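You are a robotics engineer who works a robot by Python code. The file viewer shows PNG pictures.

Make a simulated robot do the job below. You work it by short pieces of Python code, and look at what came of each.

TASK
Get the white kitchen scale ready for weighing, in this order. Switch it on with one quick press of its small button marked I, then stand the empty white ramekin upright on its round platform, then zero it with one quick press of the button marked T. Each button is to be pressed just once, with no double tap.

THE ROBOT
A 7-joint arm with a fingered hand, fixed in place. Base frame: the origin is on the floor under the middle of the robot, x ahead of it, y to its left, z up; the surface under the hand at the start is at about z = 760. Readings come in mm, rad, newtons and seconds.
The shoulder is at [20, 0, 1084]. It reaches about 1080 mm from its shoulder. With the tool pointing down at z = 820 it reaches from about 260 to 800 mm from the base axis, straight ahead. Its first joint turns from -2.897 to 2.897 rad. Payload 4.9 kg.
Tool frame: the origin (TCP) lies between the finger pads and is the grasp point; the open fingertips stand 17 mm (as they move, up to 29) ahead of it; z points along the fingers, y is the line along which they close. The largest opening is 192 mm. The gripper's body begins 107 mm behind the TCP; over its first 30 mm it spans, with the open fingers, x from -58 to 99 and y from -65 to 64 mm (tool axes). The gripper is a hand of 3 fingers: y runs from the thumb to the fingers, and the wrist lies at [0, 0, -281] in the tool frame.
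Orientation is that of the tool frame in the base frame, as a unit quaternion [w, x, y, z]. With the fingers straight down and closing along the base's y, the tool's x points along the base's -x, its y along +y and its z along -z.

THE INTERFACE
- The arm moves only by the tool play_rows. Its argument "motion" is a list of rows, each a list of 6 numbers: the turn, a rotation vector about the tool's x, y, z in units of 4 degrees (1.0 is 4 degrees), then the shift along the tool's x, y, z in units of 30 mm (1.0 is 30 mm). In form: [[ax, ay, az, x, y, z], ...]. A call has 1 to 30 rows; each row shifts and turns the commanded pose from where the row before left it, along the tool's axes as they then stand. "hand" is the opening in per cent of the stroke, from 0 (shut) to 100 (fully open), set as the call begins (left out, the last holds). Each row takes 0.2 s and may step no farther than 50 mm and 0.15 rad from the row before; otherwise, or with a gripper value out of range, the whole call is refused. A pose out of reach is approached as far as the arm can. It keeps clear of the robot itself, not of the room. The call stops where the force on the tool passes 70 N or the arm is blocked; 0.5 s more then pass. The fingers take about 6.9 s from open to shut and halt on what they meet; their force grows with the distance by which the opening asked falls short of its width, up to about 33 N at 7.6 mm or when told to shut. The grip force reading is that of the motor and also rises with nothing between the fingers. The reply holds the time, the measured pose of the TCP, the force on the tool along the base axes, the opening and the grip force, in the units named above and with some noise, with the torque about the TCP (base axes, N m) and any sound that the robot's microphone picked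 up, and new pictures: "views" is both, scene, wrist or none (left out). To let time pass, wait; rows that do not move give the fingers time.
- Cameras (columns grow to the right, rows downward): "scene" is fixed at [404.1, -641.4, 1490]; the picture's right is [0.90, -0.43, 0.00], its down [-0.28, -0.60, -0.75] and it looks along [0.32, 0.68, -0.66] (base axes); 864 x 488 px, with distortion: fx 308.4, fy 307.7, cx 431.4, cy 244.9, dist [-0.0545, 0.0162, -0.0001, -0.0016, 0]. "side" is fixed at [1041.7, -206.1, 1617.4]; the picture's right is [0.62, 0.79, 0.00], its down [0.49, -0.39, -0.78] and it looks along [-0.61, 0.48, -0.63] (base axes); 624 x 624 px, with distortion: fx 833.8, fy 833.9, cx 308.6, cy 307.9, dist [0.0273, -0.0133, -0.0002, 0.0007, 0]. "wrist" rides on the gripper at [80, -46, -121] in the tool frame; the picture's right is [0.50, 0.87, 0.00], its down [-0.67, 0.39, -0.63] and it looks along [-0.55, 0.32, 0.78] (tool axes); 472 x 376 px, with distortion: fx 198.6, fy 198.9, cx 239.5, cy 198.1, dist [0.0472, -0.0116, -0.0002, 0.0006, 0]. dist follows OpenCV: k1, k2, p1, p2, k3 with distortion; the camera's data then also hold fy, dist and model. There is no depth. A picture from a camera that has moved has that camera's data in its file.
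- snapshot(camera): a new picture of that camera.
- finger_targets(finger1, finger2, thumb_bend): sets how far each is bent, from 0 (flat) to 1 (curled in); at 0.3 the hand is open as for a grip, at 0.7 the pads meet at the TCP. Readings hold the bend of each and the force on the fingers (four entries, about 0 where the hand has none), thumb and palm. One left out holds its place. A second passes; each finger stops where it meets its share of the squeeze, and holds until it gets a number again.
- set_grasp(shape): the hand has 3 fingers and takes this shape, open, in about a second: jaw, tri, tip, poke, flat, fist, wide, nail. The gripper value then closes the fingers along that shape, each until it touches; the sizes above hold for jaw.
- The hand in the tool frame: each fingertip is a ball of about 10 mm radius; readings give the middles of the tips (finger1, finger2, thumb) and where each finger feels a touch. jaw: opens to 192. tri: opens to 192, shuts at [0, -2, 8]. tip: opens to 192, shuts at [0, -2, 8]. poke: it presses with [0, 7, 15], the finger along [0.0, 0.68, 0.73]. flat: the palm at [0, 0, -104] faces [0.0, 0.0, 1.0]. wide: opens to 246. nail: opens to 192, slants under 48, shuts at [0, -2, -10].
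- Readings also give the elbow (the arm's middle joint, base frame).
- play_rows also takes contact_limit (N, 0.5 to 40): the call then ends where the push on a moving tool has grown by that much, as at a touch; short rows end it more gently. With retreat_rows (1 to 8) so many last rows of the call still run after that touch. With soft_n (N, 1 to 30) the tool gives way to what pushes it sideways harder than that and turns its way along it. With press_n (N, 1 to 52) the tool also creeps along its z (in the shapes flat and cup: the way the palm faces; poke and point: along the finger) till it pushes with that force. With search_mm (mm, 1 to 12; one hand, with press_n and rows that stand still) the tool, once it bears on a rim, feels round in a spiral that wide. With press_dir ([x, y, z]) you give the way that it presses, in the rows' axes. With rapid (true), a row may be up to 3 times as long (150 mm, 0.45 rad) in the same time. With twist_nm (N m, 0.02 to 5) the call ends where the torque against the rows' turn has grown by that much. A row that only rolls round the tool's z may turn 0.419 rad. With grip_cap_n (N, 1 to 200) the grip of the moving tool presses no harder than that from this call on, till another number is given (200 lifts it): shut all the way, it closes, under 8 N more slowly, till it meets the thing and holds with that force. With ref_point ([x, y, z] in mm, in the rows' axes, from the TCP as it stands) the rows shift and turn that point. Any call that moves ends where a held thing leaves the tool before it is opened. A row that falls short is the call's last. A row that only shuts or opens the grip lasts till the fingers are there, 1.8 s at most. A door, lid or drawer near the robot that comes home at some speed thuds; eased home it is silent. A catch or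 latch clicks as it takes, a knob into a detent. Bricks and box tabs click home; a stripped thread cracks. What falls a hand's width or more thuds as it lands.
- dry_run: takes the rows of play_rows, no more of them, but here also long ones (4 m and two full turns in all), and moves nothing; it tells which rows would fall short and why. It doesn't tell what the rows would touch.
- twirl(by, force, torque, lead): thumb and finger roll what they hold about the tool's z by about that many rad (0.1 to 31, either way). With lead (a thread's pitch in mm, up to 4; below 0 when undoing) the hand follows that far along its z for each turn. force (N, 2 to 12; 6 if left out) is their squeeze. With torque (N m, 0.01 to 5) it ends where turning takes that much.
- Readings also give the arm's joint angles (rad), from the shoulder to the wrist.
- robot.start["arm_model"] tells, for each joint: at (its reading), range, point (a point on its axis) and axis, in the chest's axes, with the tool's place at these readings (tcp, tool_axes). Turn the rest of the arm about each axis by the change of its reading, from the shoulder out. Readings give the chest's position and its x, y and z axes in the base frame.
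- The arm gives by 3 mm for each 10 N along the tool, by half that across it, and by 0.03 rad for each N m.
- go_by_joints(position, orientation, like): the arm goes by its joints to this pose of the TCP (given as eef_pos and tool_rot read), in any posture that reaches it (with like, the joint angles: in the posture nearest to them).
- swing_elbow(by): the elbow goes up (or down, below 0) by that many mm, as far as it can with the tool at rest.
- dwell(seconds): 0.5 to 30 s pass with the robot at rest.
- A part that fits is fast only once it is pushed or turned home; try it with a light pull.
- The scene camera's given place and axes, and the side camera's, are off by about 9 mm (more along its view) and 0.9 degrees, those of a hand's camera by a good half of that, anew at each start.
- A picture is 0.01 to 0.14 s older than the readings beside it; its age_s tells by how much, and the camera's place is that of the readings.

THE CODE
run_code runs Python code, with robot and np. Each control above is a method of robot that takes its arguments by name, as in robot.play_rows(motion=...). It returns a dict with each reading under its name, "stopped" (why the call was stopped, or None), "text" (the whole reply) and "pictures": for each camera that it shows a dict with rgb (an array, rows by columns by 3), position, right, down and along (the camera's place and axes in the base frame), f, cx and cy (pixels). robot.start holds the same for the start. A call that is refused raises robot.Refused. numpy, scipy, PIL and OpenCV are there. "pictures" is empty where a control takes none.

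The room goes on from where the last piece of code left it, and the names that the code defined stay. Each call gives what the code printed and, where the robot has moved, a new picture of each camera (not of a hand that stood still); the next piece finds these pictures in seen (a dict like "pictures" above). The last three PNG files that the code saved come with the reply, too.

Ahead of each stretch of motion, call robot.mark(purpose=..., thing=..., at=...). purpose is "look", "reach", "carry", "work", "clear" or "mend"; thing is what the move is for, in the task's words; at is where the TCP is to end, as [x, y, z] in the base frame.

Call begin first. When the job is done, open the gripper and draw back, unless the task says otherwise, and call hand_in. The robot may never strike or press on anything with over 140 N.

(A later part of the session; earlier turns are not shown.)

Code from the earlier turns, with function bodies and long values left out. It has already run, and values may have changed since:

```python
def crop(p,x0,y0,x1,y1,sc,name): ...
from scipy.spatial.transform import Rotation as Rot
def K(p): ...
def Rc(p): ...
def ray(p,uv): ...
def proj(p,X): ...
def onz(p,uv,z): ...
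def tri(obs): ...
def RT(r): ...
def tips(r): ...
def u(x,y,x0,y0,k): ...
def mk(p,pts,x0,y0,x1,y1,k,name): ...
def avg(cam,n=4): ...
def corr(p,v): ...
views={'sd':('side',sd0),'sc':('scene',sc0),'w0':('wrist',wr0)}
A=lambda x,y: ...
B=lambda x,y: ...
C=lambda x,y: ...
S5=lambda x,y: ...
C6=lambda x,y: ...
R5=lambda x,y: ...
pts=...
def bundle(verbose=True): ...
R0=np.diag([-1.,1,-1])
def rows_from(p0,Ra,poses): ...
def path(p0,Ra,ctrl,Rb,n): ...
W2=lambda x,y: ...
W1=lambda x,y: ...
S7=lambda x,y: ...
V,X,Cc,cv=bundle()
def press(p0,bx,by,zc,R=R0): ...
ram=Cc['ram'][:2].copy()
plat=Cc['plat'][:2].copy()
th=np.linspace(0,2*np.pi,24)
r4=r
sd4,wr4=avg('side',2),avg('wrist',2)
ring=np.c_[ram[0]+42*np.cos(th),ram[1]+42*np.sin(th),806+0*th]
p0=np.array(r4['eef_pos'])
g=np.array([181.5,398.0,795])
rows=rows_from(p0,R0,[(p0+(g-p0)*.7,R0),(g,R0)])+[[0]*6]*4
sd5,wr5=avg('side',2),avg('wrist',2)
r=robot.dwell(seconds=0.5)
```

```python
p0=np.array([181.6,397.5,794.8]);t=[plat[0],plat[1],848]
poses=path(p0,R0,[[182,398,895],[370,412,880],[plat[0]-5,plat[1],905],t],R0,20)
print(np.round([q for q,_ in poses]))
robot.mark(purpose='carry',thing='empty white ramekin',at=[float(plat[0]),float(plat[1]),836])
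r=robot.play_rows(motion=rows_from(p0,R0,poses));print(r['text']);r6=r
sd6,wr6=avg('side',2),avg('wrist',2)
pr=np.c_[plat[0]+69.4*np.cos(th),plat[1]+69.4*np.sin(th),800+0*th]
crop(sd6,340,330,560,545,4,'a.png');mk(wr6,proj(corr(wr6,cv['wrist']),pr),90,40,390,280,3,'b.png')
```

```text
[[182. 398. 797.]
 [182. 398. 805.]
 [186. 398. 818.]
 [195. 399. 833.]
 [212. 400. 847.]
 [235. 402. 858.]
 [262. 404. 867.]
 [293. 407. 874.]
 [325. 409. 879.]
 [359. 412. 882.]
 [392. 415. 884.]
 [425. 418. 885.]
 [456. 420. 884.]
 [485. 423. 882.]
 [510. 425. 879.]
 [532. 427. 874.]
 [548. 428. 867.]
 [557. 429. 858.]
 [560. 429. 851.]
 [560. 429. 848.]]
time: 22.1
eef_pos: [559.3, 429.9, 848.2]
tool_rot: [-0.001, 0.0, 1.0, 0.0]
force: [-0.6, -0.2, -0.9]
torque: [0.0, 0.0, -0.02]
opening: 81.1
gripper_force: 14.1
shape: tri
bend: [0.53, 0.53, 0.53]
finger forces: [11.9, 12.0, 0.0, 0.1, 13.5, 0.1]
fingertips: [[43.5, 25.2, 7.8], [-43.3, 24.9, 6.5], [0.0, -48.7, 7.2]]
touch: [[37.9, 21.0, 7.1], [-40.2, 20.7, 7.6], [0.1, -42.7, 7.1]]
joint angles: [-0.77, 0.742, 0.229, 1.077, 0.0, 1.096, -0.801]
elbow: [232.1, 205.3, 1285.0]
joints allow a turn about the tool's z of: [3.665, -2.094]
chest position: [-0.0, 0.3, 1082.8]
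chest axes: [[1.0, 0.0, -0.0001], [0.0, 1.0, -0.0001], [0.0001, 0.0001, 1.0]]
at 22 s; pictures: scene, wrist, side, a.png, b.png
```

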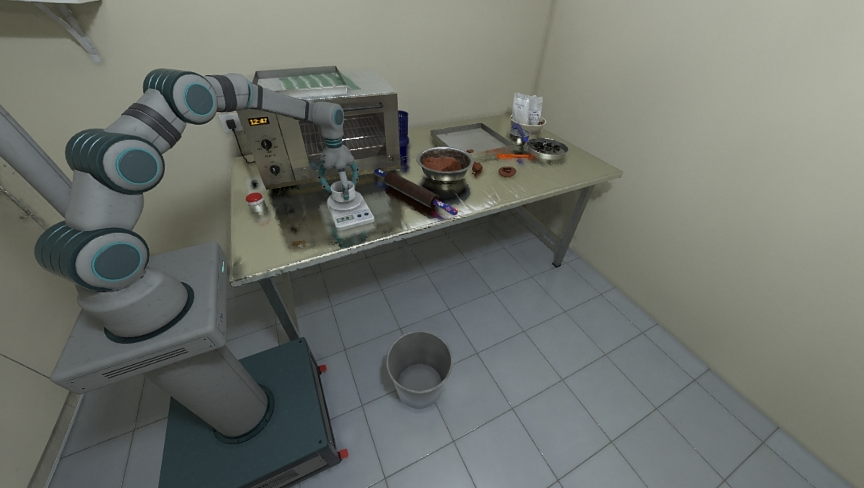

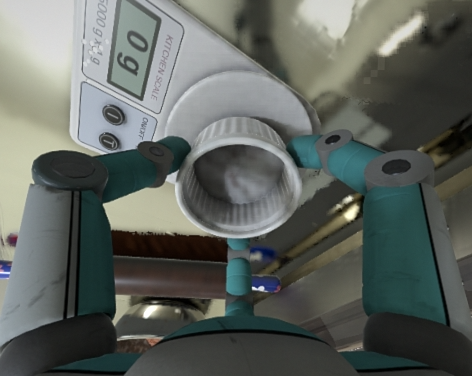

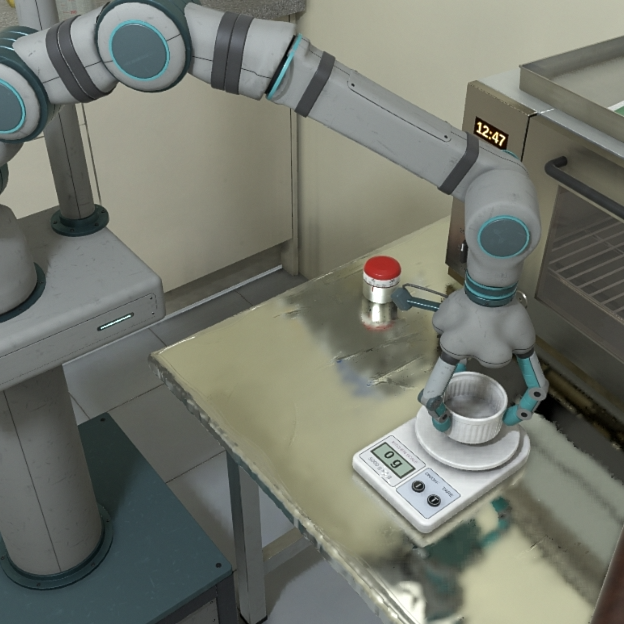

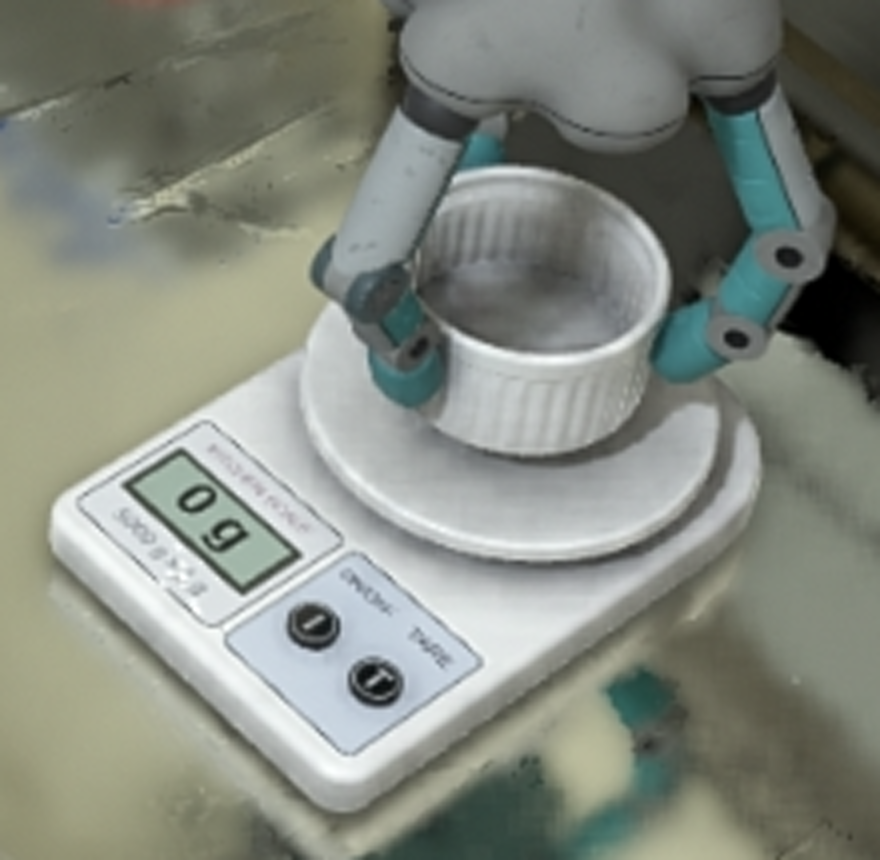

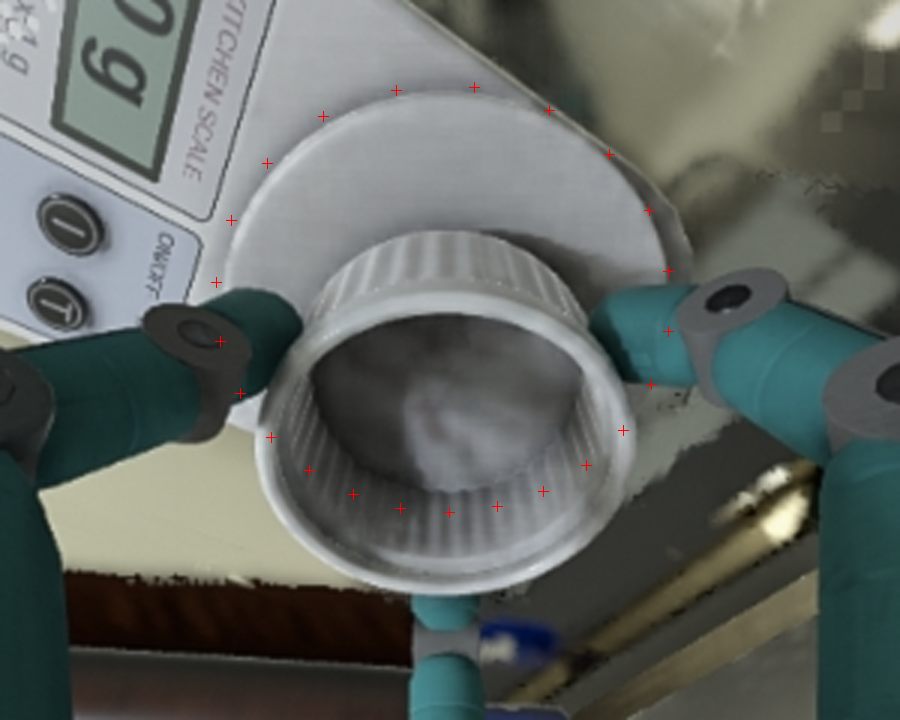

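```python
rows=[[0,0,0,0,0,d/30] for d in [4,3,2]+[1.5]*9]
r=robot.play_rows(motion=rows,contact_limit=2.5);print(r['text']);r7=r
sd7=avg('side',2);crop(sd7,340,330,560,545,4,'a.png')
```

```text
time: 24.2
eef_pos: [560.3, 430.7, 836.0]
tool_rot: [-0.001, 0.0, 1.0, -0.001]
force: [0.1, 0.4, -1.8]
torque: [0.0, 0.04, 0.0]
opening: 81.1
gripper_force: 14.3
shape: tri
bend: [0.54, 0.53, 0.53]
finger forces: [12.3, 12.1, 0.0, 0.1, 13.7, 0.1]
fingertips: [[43.5, 25.2, 7.8], [-43.3, 24.9, 6.5], [0.8, -50.2, 7.4]]
touch: [[37.8, 20.9, 6.8], [-39.3, 20.9, 7.1], [-0.4, -43.4, 7.0]]
joint angles: [-0.771, 0.759, 0.236, 1.07, -0.002, 1.079, -0.799]
elbow: [233.3, 207.0, 1281.6]
joints allow a turn about the tool's z of: [3.665, -2.094]
chest position: [-0.0, 0.3, 1082.8]
chest axes: [[1.0, 0.0, -0.0001], [0.0, 1.0, -0.0001], [0.0001, 0.0001, 1.0]]
stopped in row 8: the force on the tool changed by as much as was asked; the commanded pose now lies on the row's line, as far along as the tool got
at 24 s; pictures: scene, wrist, side, a.png
```

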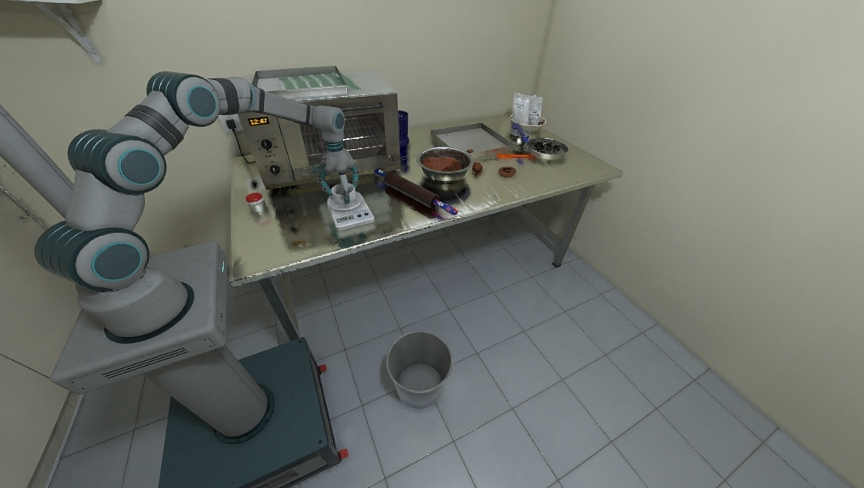

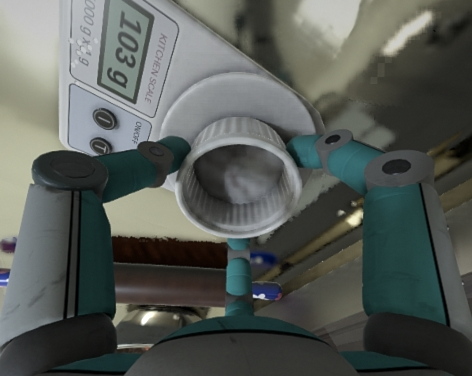

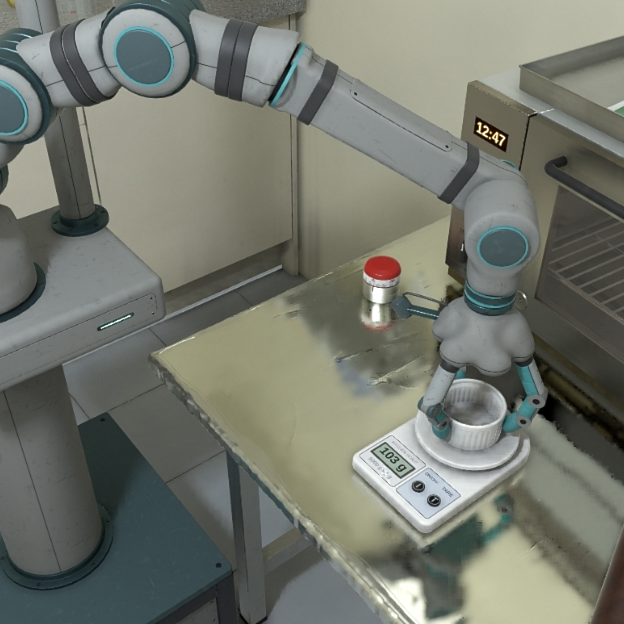

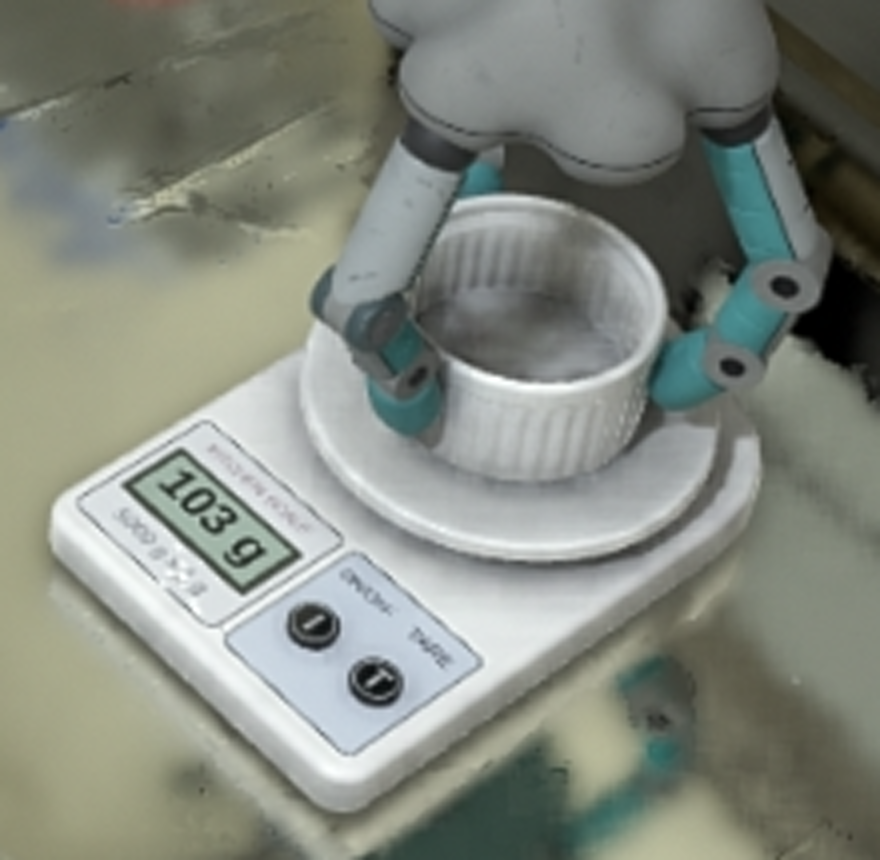

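```python
views['w6']=('wrist',wr6);W6=lambda x,y:u(x,y,90,40,3)
pts['I'].append(('w6',W6(70,226)));pts['T'].append(('w6',W6(57,306)))
pts['l3'].append(('w6',W6(159,183)));pts['l4'].append(('w6',W6(50,127)))
import io,contextlib
with contextlib.redirect_stdout(io.StringIO()): V,X,Cc,cv=bundle(False)
print(X['I'],X['T'])
R1=Rot.from_euler('z',25,degrees=True).as_matrix()@R0
p0=np.array([560.3,430.2,836.]);t=[X['T'][0],X['T'][1],838]
pp=path(p0,R0,[[560.3,430.2,915],[560.3,430.2,915],[t[0],t[1]-5,915],t],R0,14)
poses=[]
for i,(q,_) in enumerate(pp):
    a=np.clip((i+1-3)/10,0,1);a=.5-.5*np.cos(np.pi*a)
    poses.append((q,Rot.from_euler('z',25*a,degrees=True).as_matrix()@R0))
cl=[]
for q,Rq in poses:
    tp=np.array([[59,34,8],[-59,34,8],[0,-68,8]])@Rq.T+q
    dr=np.maximum(np.linalg.norm(tp[:,:2]-p0[:2],axis=1)-45,0);dz=np.maximum(tp[:,2]-850,0)
    c=np.hypot(dr,dz)-10;cl.append(c.min());print(np.round(q),np.round(c))
rows=[[0]*6]*6+rows_from(p0,R0,poses)
d=robot.dry_run(motion=rows)['text'];print(d)
if min(cl)>11 and 'every row is in reach' in d:
    robot.mark(purpose='clear',thing='empty white ramekin',at=[float(v) for v in t])
    r=robot.play_rows(motion=rows,hand=62);print(r['text']);r8=r
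    sd8=avg('side',2);crop(sd8,340,330,560,545,4,'a.png')
```

```text
[585.032 318.842 788.038] [612.716 319.055 788.545]
[560. 430. 839.] [13. 13. 13.]
[560. 430. 847.] [13. 13. 13.]
[560. 430. 859.] [13. 13. 13.]
[561. 428. 876.] [18. 19. 21.]
[564. 421. 894.] [30. 33. 38.]
[572. 404. 904.] [37. 42. 59.]
[582. 382. 904.] [36. 45. 78.]
[592. 361. 898.] [33. 47. 96.]
[600. 343. 888.] [ 33.  48. 112.]
[607. 330. 875.] [ 39.  50. 125.]
[611. 322. 861.] [ 46.  52. 132.]
[612. 319. 849.] [ 51.  52. 136.]
[613. 319. 841.] [ 52.  52. 136.]
[613. 319. 838.] [ 51.  52. 136.]
every row is in reach
fingertips at the last pose, as now bent (base frame): [[563.0, 323.0, 830.0], [642.0, 359.0, 830.0], [634.0, 273.0, 830.0]]
time: 29.4
eef_pos: [611.7, 317.7, 836.1]
tool_rot: [-0.003, -0.214, 0.977, -0.001]
force: [0.3, -0.2, -0.9]
torque: [0.01, 0.01, 0.0]
opening: 119.1
gripper_force: 0.1
shape: tri
bend: [0.45, 0.45, 0.45]
finger forces: [0.1, 0.0, 0.0, 0.0, 0.0, 0.0]
fingertips: [[59.8, 34.8, 7.3], [-59.4, 34.9, 7.8], [0.1, -69.2, 8.4]]
joint angles: [-0.593, 0.688, 0.267, 1.141, 0.002, 1.049, -1.41]
elbow: [256.3, 159.3, 1297.5]
joints allow a turn about the tool's z of: [4.363, -1.571]
chest position: [-0.0, 0.3, 1082.8]
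chest axes: [[1.0, 0.0, -0.0001], [0.0, 1.0, -0.0001], [0.0001, 0.0001, 1.0]]
at 29 s; pictures: scene, wrist, side, a.png
```

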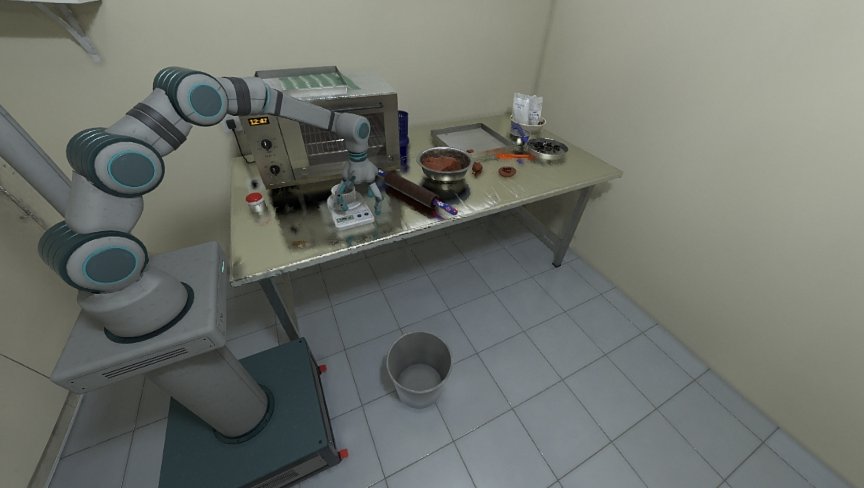

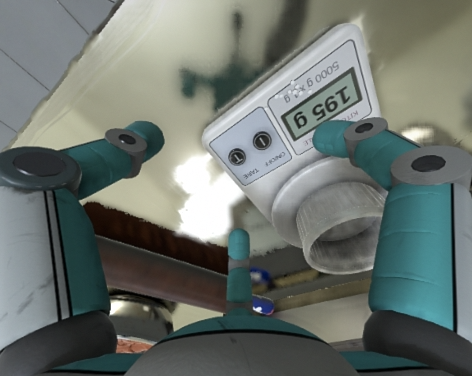

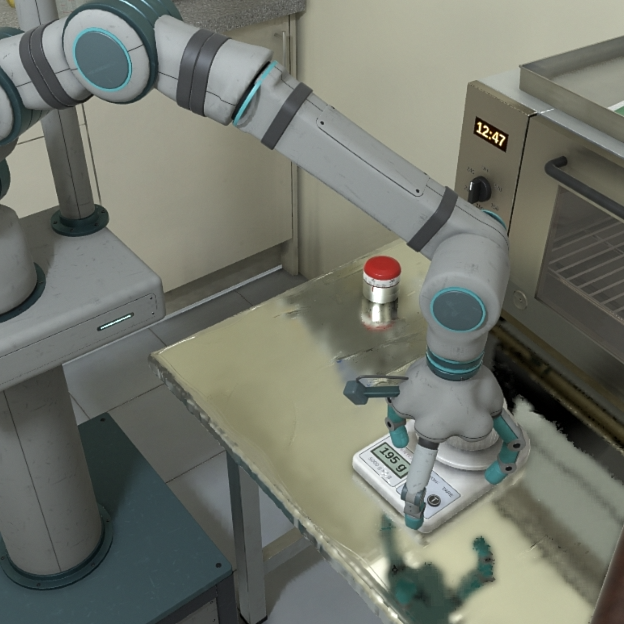

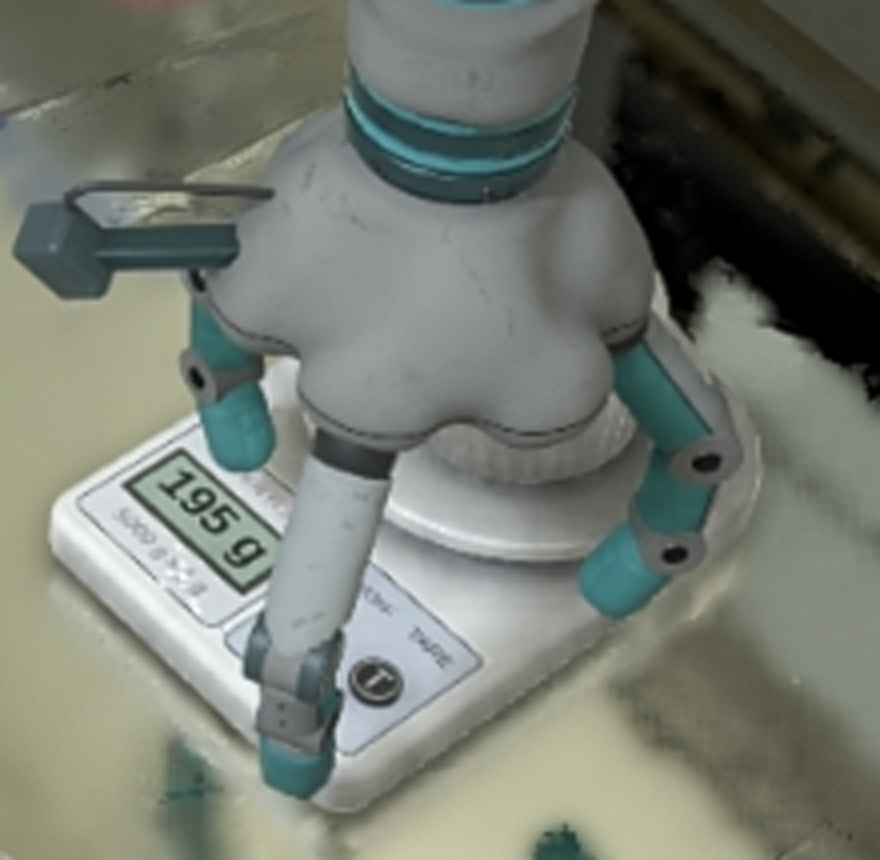

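```python
wr8=avg('wrist',3)
mk(wr8,proj(corr(wr8,cv['wrist']),np.array([X['I'],X['T']])),190,100,300,200,8,'b.png')
robot.mark(purpose='reach',thing='button marked T',at=[612.7,319,836])
r=robot.set_grasp(shape='poke');print(r['text']);r9=r
sd9=avg('side',2);crop(sd9,340,330,560,545,4,'a.png')
```

```text
time: 31.0
eef_pos: [611.8, 317.8, 836.4]
tool_rot: [-0.002, -0.214, 0.977, -0.001]
force: [0.8, -0.7, -0.6]
torque: [0.0, 0.03, -0.02]
opening: 0.1
gripper_force: 0.1
shape: poke
bend: [0.76, 0.76, 0.91]
finger forces: [0.1, 0.0, 0.0, 0.0, 0.0, 0.0]
fingertips: [[23.6, 12.9, -34.7], [-22.8, 12.6, -34.3], [0.3, 4.9, 5.1]]
joint angles: [-0.593, 0.688, 0.267, 1.141, 0.002, 1.047, -1.41]
elbow: [255.9, 162.5, 1298.1]
chest position: [-0.0, 0.3, 1082.8]
chest axes: [[1.0, 0.0, -0.0001], [0.0, 1.0, -0.0001], [0.0001, 0.0001, 1.0]]
at 31 s; pictures: scene, wrist, side, b.png, a.png
```

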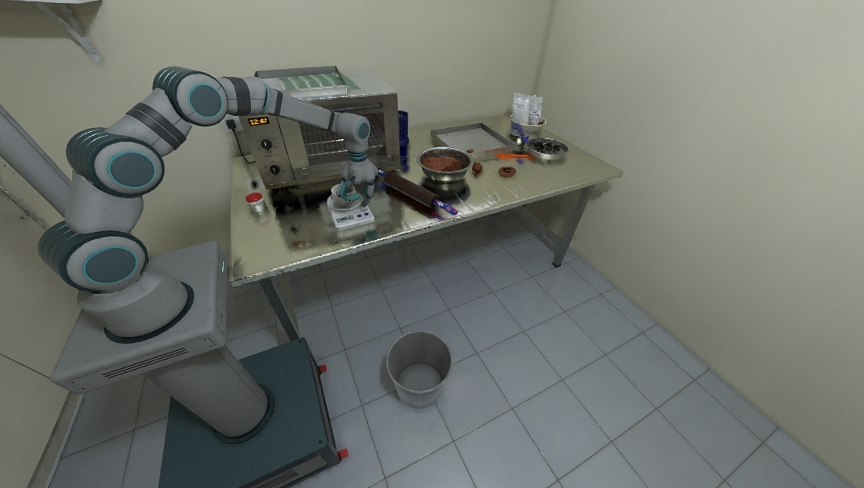

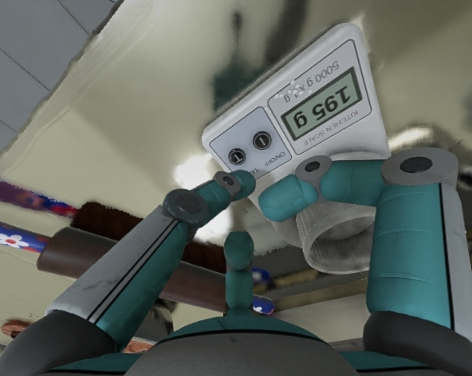

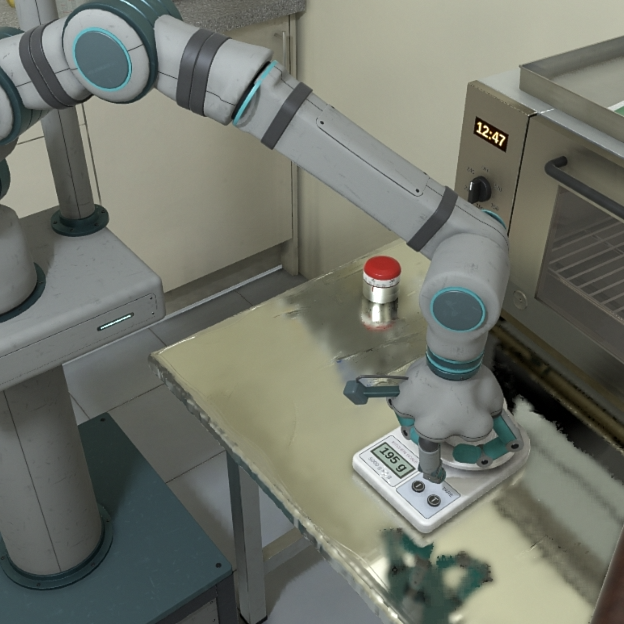

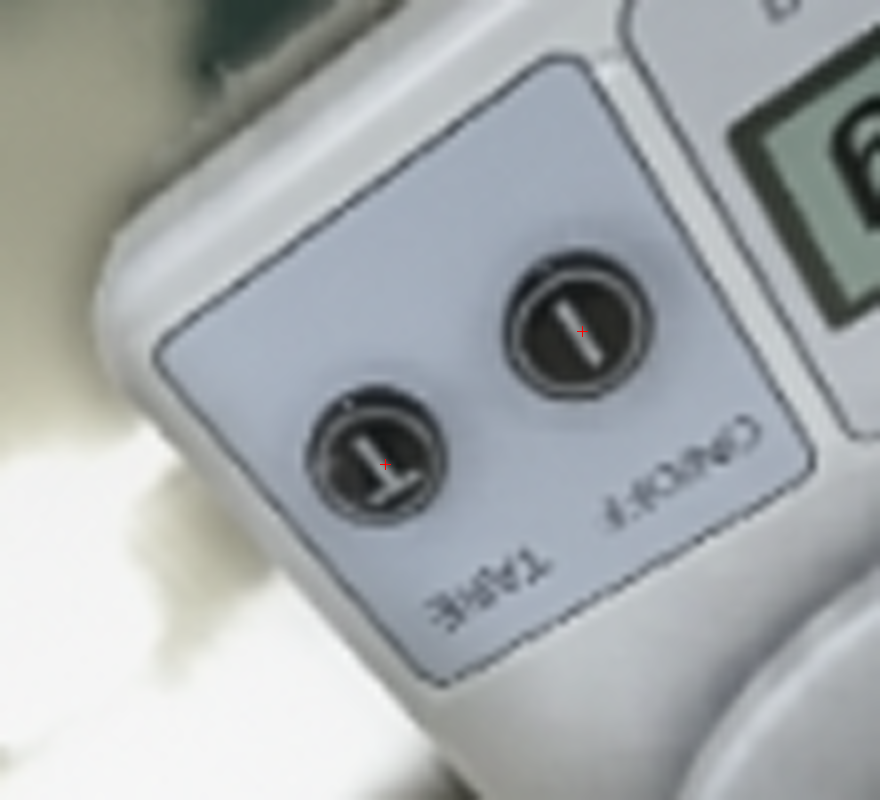

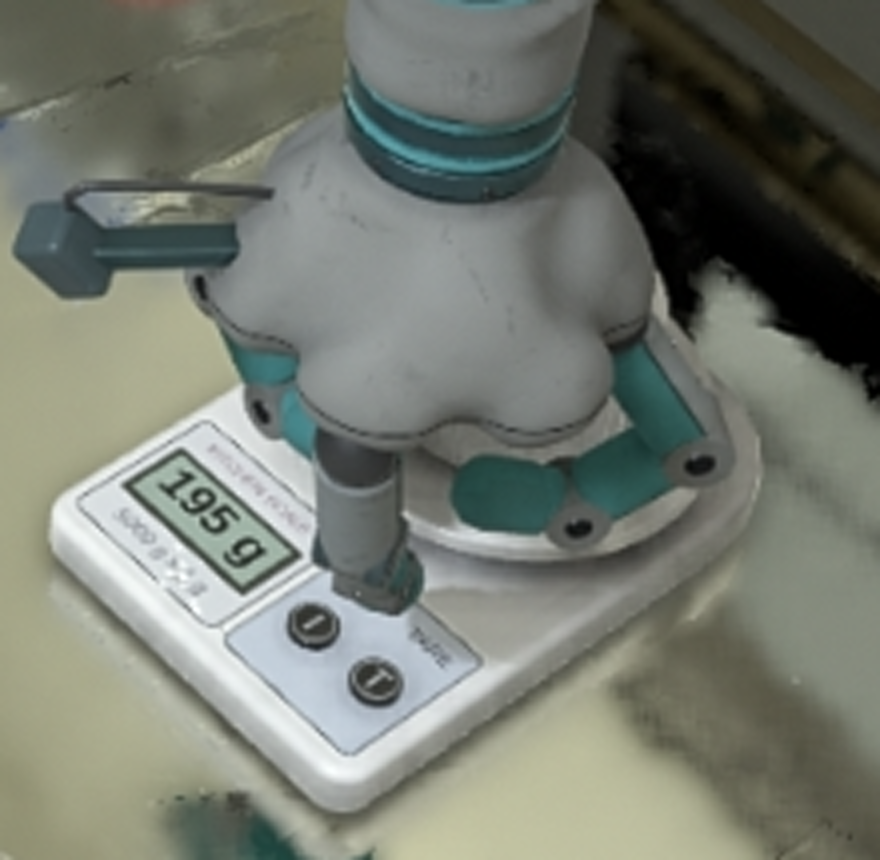

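```python
r=robot.dwell(seconds=0.5);print(r['text']);r9=r
```

```text
time: 31.5
eef_pos: [611.8, 317.8, 836.3]
tool_rot: [-0.002, -0.214, 0.977, -0.001]
force: [0.3, -0.3, -0.4]
mean force: [-0.41, 0.06, 0.22]
torque: [0.01, -0.03, 0.0]
opening: 0.1
gripper_force: 0.0
shape: poke
bend: [0.76, 0.76, 0.91]
finger forces: [0.1, 0.0, 0.0, 0.1, 0.0, 0.0]
fingertips: [[23.9, 14.0, -38.8], [-24.4, 14.2, -38.9], [-0.3, -0.4, 8.2]]
joint angles: [-0.593, 0.688, 0.267, 1.141, 0.002, 1.049, -1.41]
elbow: [255.9, 162.5, 1298.1]
chest position: [-0.0, 0.3, 1082.8]
chest axes: [[1.0, 0.0, -0.0001], [0.0, 1.0, -0.0001], [0.0001, 0.0001, 1.0]]
at 32 s; pictures: scene, wrist, side
```

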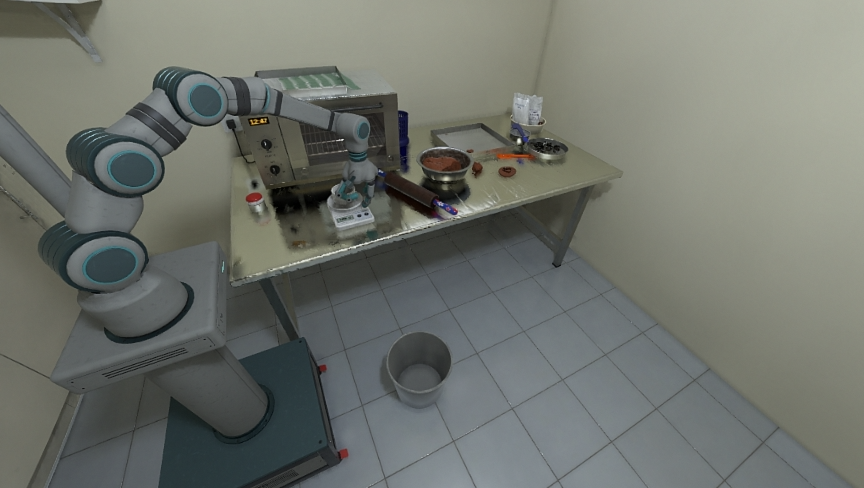

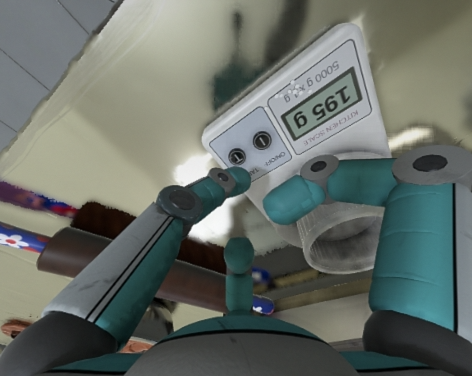

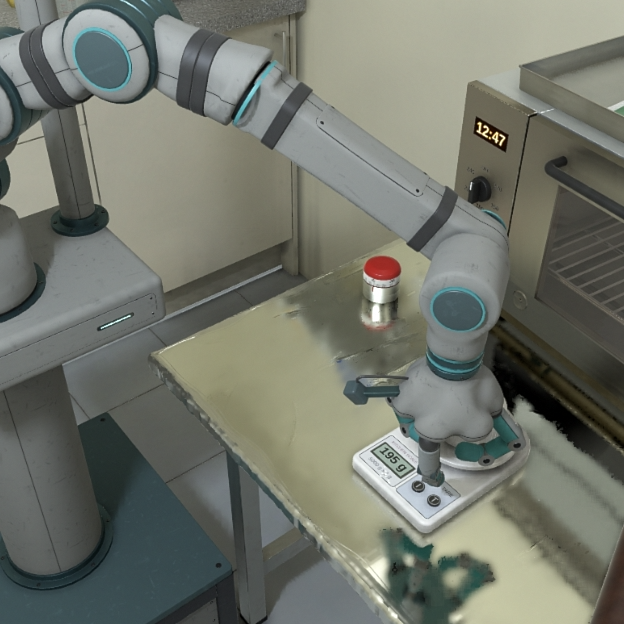

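```python
robot.mark(purpose='work',thing='button marked T',at=[612.8,319,804])
r=press(np.array(r9['eef_pos']),612.8,319,805,R1);print(r['text']);r10=r
sd10,wr10=avg('side',2),avg('wrist',2)
crop(sd10,340,330,560,545,4,'a.png');crop(wr10,190,10,400,280,3,'b.png')
```

```text
time: 35.5
eef_pos: [614.3, 318.4, 853.7]
tool_rot: [-0.002, -0.214, 0.977, -0.001]
force: [-0.1, 0.1, -0.1]
torque: [-0.02, 0.01, 0.0]
opening: 0.1
gripper_force: 0.0
shape: poke
bend: [0.76, 0.76, 0.91]
finger forces: [0.0, 0.1, 0.0, 0.0, 0.1, 0.0]
fingertips: [[23.9, 14.0, -38.8], [-24.4, 14.2, -38.9], [-0.3, -0.4, 8.2]]
joint angles: [-0.593, 0.681, 0.257, 1.127, 0.002, 1.08, -1.41]
elbow: [258.7, 159.4, 1301.1]
joints allow a turn about the tool's z of: [4.363, -1.571]
a touch in row 12; it went on from row 13
chest position: [-0.0, 0.3, 1082.8]
chest axes: [[1.0, 0.0, -0.0001], [0.0, 1.0, -0.0001], [0.0001, 0.0001, 1.0]]
heard: click
at 35 s; pictures: scene, wrist, side, a.png, b.png
```

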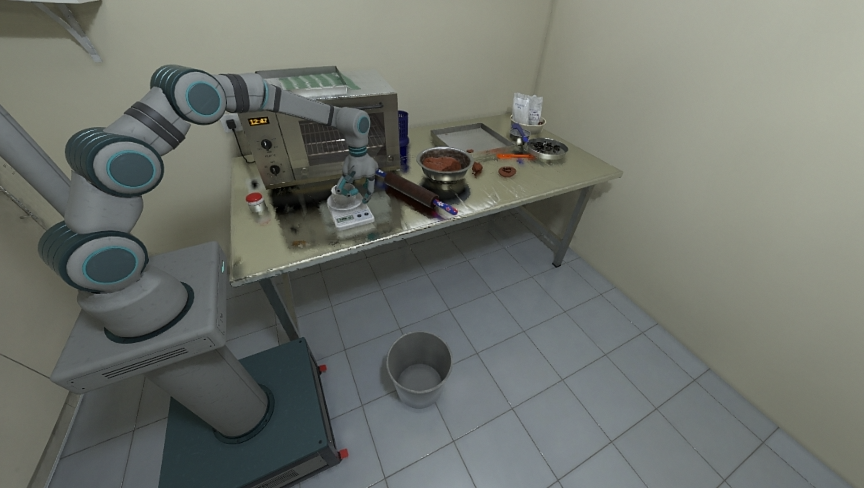

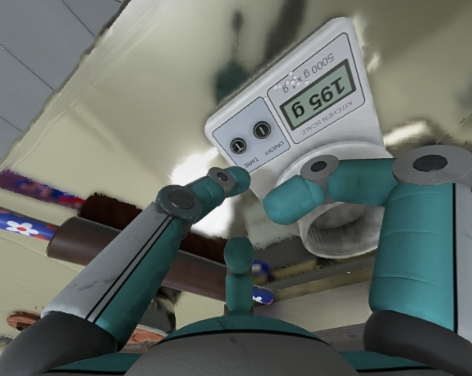

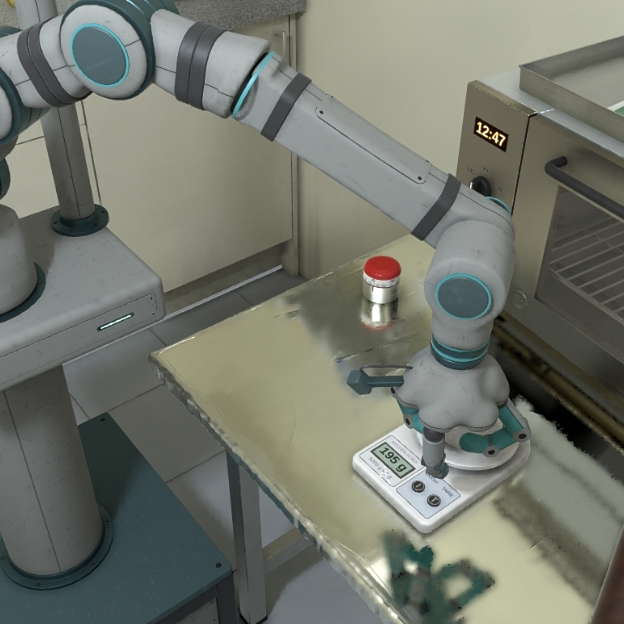

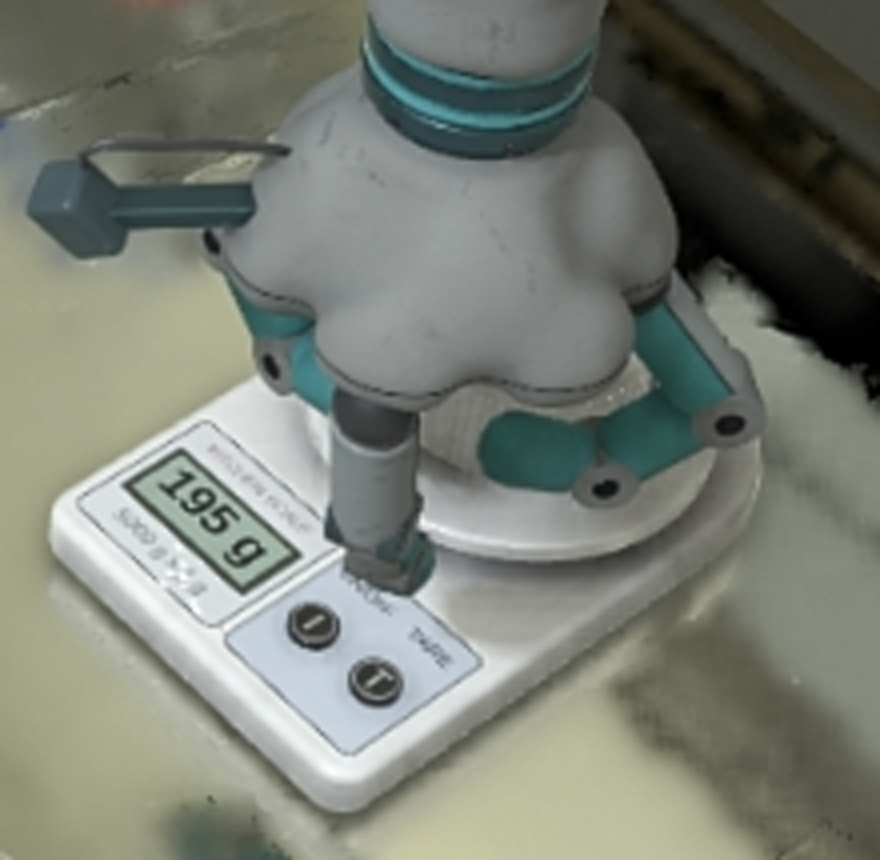

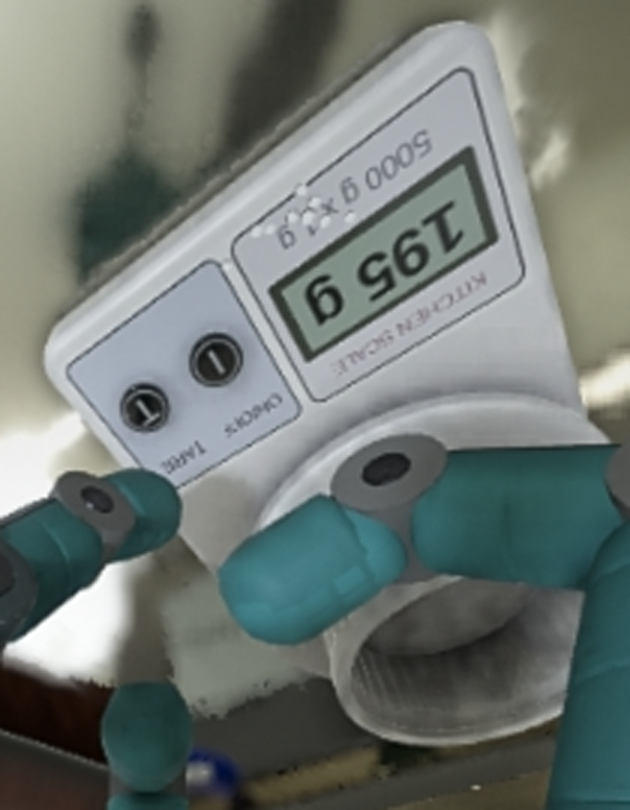

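```python
r=robot.dwell(seconds=1.5);print(r['text'])
sd11=avg('side',2);crop(sd11,340,330,560,545,4,'a.png')
```

```text
time: 37.0
eef_pos: [614.5, 318.6, 853.6]
tool_rot: [-0.002, -0.214, 0.977, -0.001]
force: [0.2, 0.5, 0.1]
mean force: [0.33, 0.02, -0.07]
torque: [0.01, -0.01, -0.04]
opening: 0.1
gripper_force: 0.0
shape: poke
bend: [0.76, 0.76, 0.91]
finger forces: [0.0, 0.0, 0.0, 0.0, 0.1, 0.1]
fingertips: [[23.9, 14.0, -38.8], [-24.4, 14.2, -38.9], [-0.3, -0.4, 8.2]]
joint angles: [-0.593, 0.682, 0.255, 1.126, 0.002, 1.082, -1.41]
elbow: [252.7, 160.8, 1299.3]
chest position: [-0.0, 0.3, 1082.8]
chest axes: [[1.0, 0.0, -0.0001], [0.0, 1.0, -0.0001], [0.0001, 0.0001, 1.0]]
at 37 s; pictures: scene, wrist, side, a.png
```

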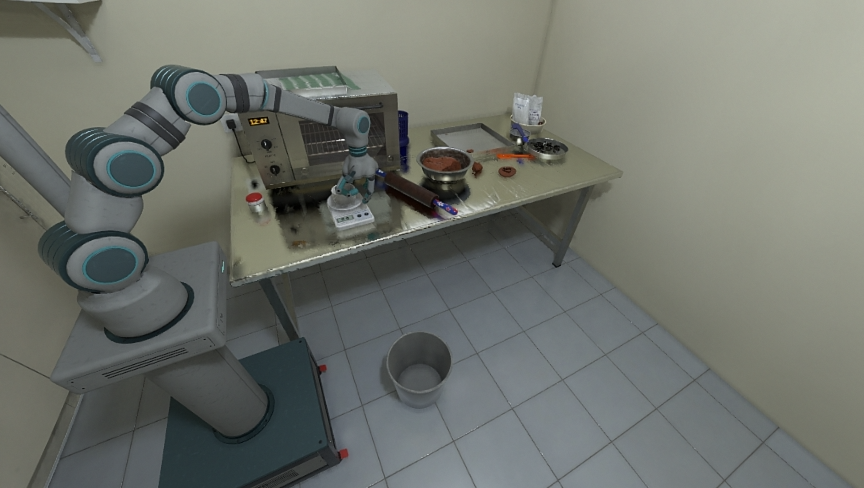

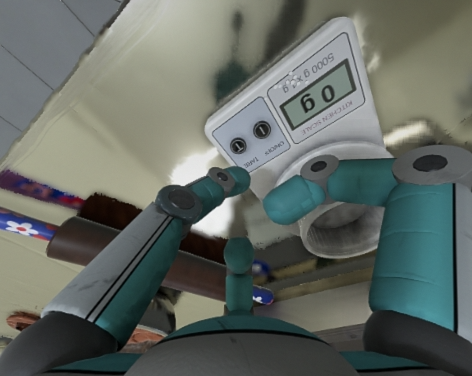

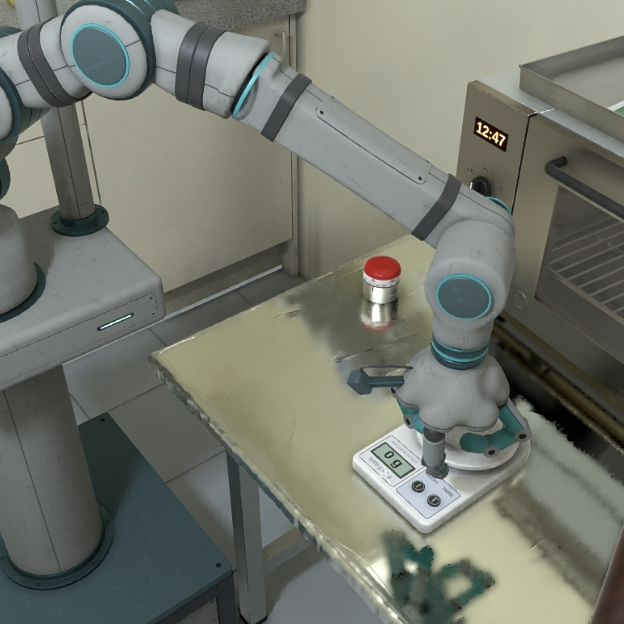

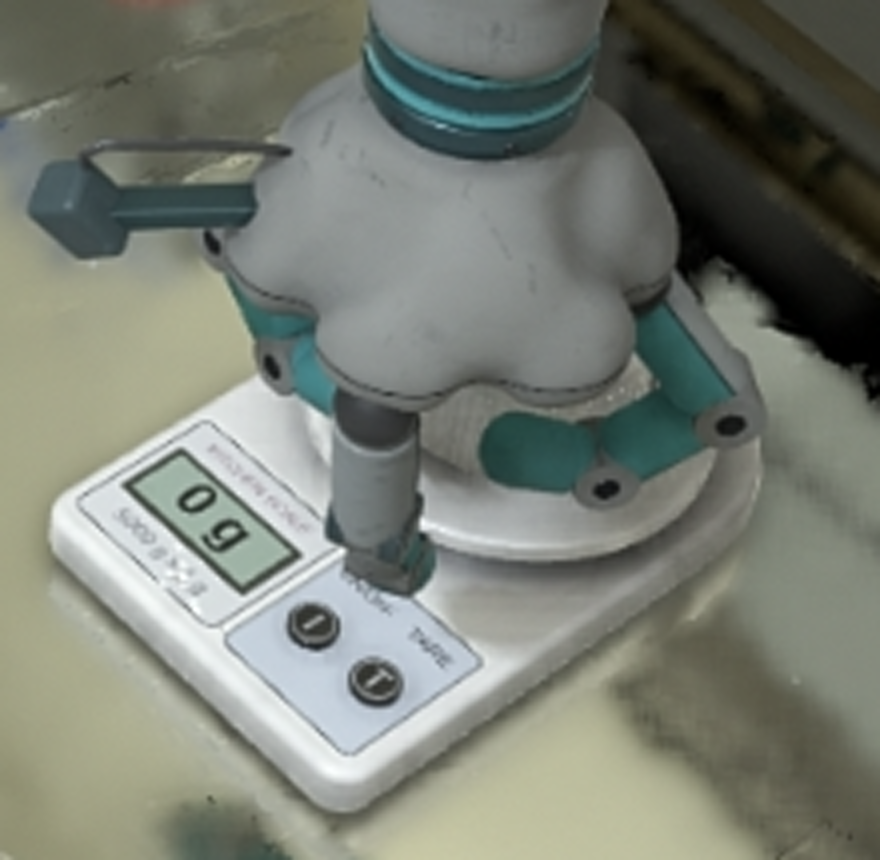

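```python
p0=np.array(r['eef_pos']);t=[520,240,990]
robot.mark(purpose='clear',thing='white kitchen scale',at=t)
r=robot.play_rows(motion=rows_from(p0,R1,path(p0,R1,[[610,300,950],t],R1,10)),hand=100);print(r['eef_pos'],r['opening'],r['fingertips'],r['stopped'])
if abs(r['fingertips'][2][1])<30:
    r=robot.set_grasp(shape='jaw')
print(r['text'])
sd12=avg('side',2);crop(sd12,340,330,560,545,4,'a.png')
```

```text
[519.9, 241.0, 989.5] 0.1 [[23.9, 14.0, -38.8], [-24.4, 14.2, -38.9], [-0.3, -0.4, 8.2]] None
time: 40.1
eef_pos: [520.2, 241.2, 989.4]
tool_rot: [-0.002, -0.215, 0.977, -0.001]
force: [-0.4, 0.3, 0.5]
torque: [0.0, 0.01, 0.0]
opening: 184.4
gripper_force: 0.0
shape: jaw
bend: [0.31, 0.3, 0.32]
finger forces: [0.1, 0.0, 0.0, 0.1, 0.1, 0.0]
fingertips: [[89.9, 51.8, 8.5], [-91.1, 52.3, 8.1], [0.1, -101.6, 9.4]]
joint angles: [-0.572, 0.185, 0.281, 1.52, 0.0, 1.159, -1.431]
elbow: [150.2, 81.3, 1402.8]
chest position: [-0.0, 0.3, 1082.8]
chest axes: [[1.0, 0.0, -0.0001], [0.0, 1.0, -0.0001], [0.0001, 0.0001, 1.0]]
at 40 s; pictures: scene, wrist, side, a.png
```

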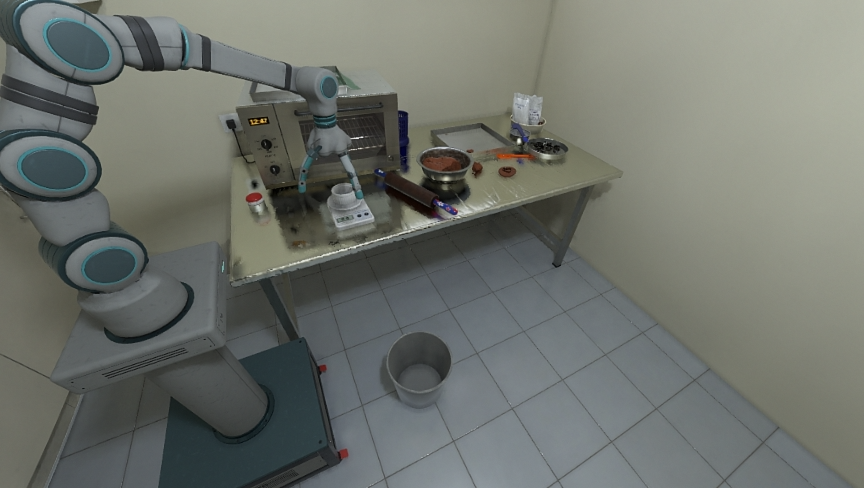

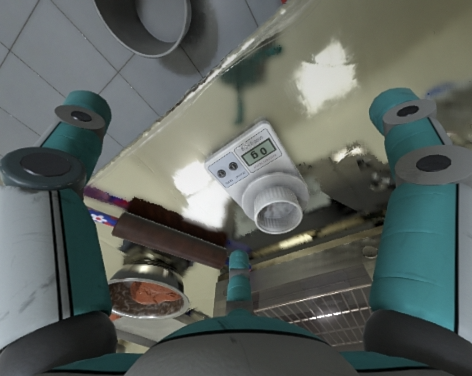

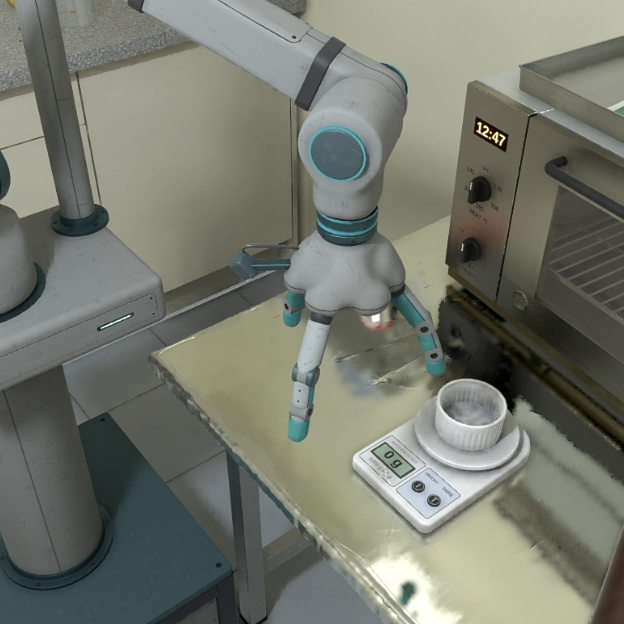

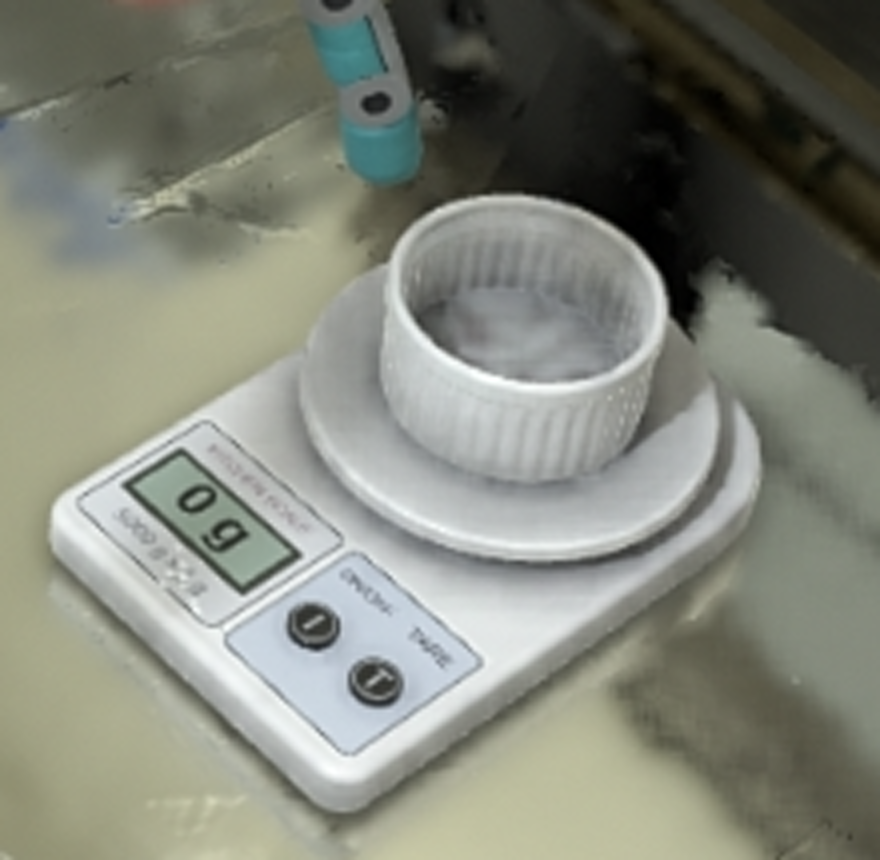

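Request:
hand_in()

```text
Handed in.
```

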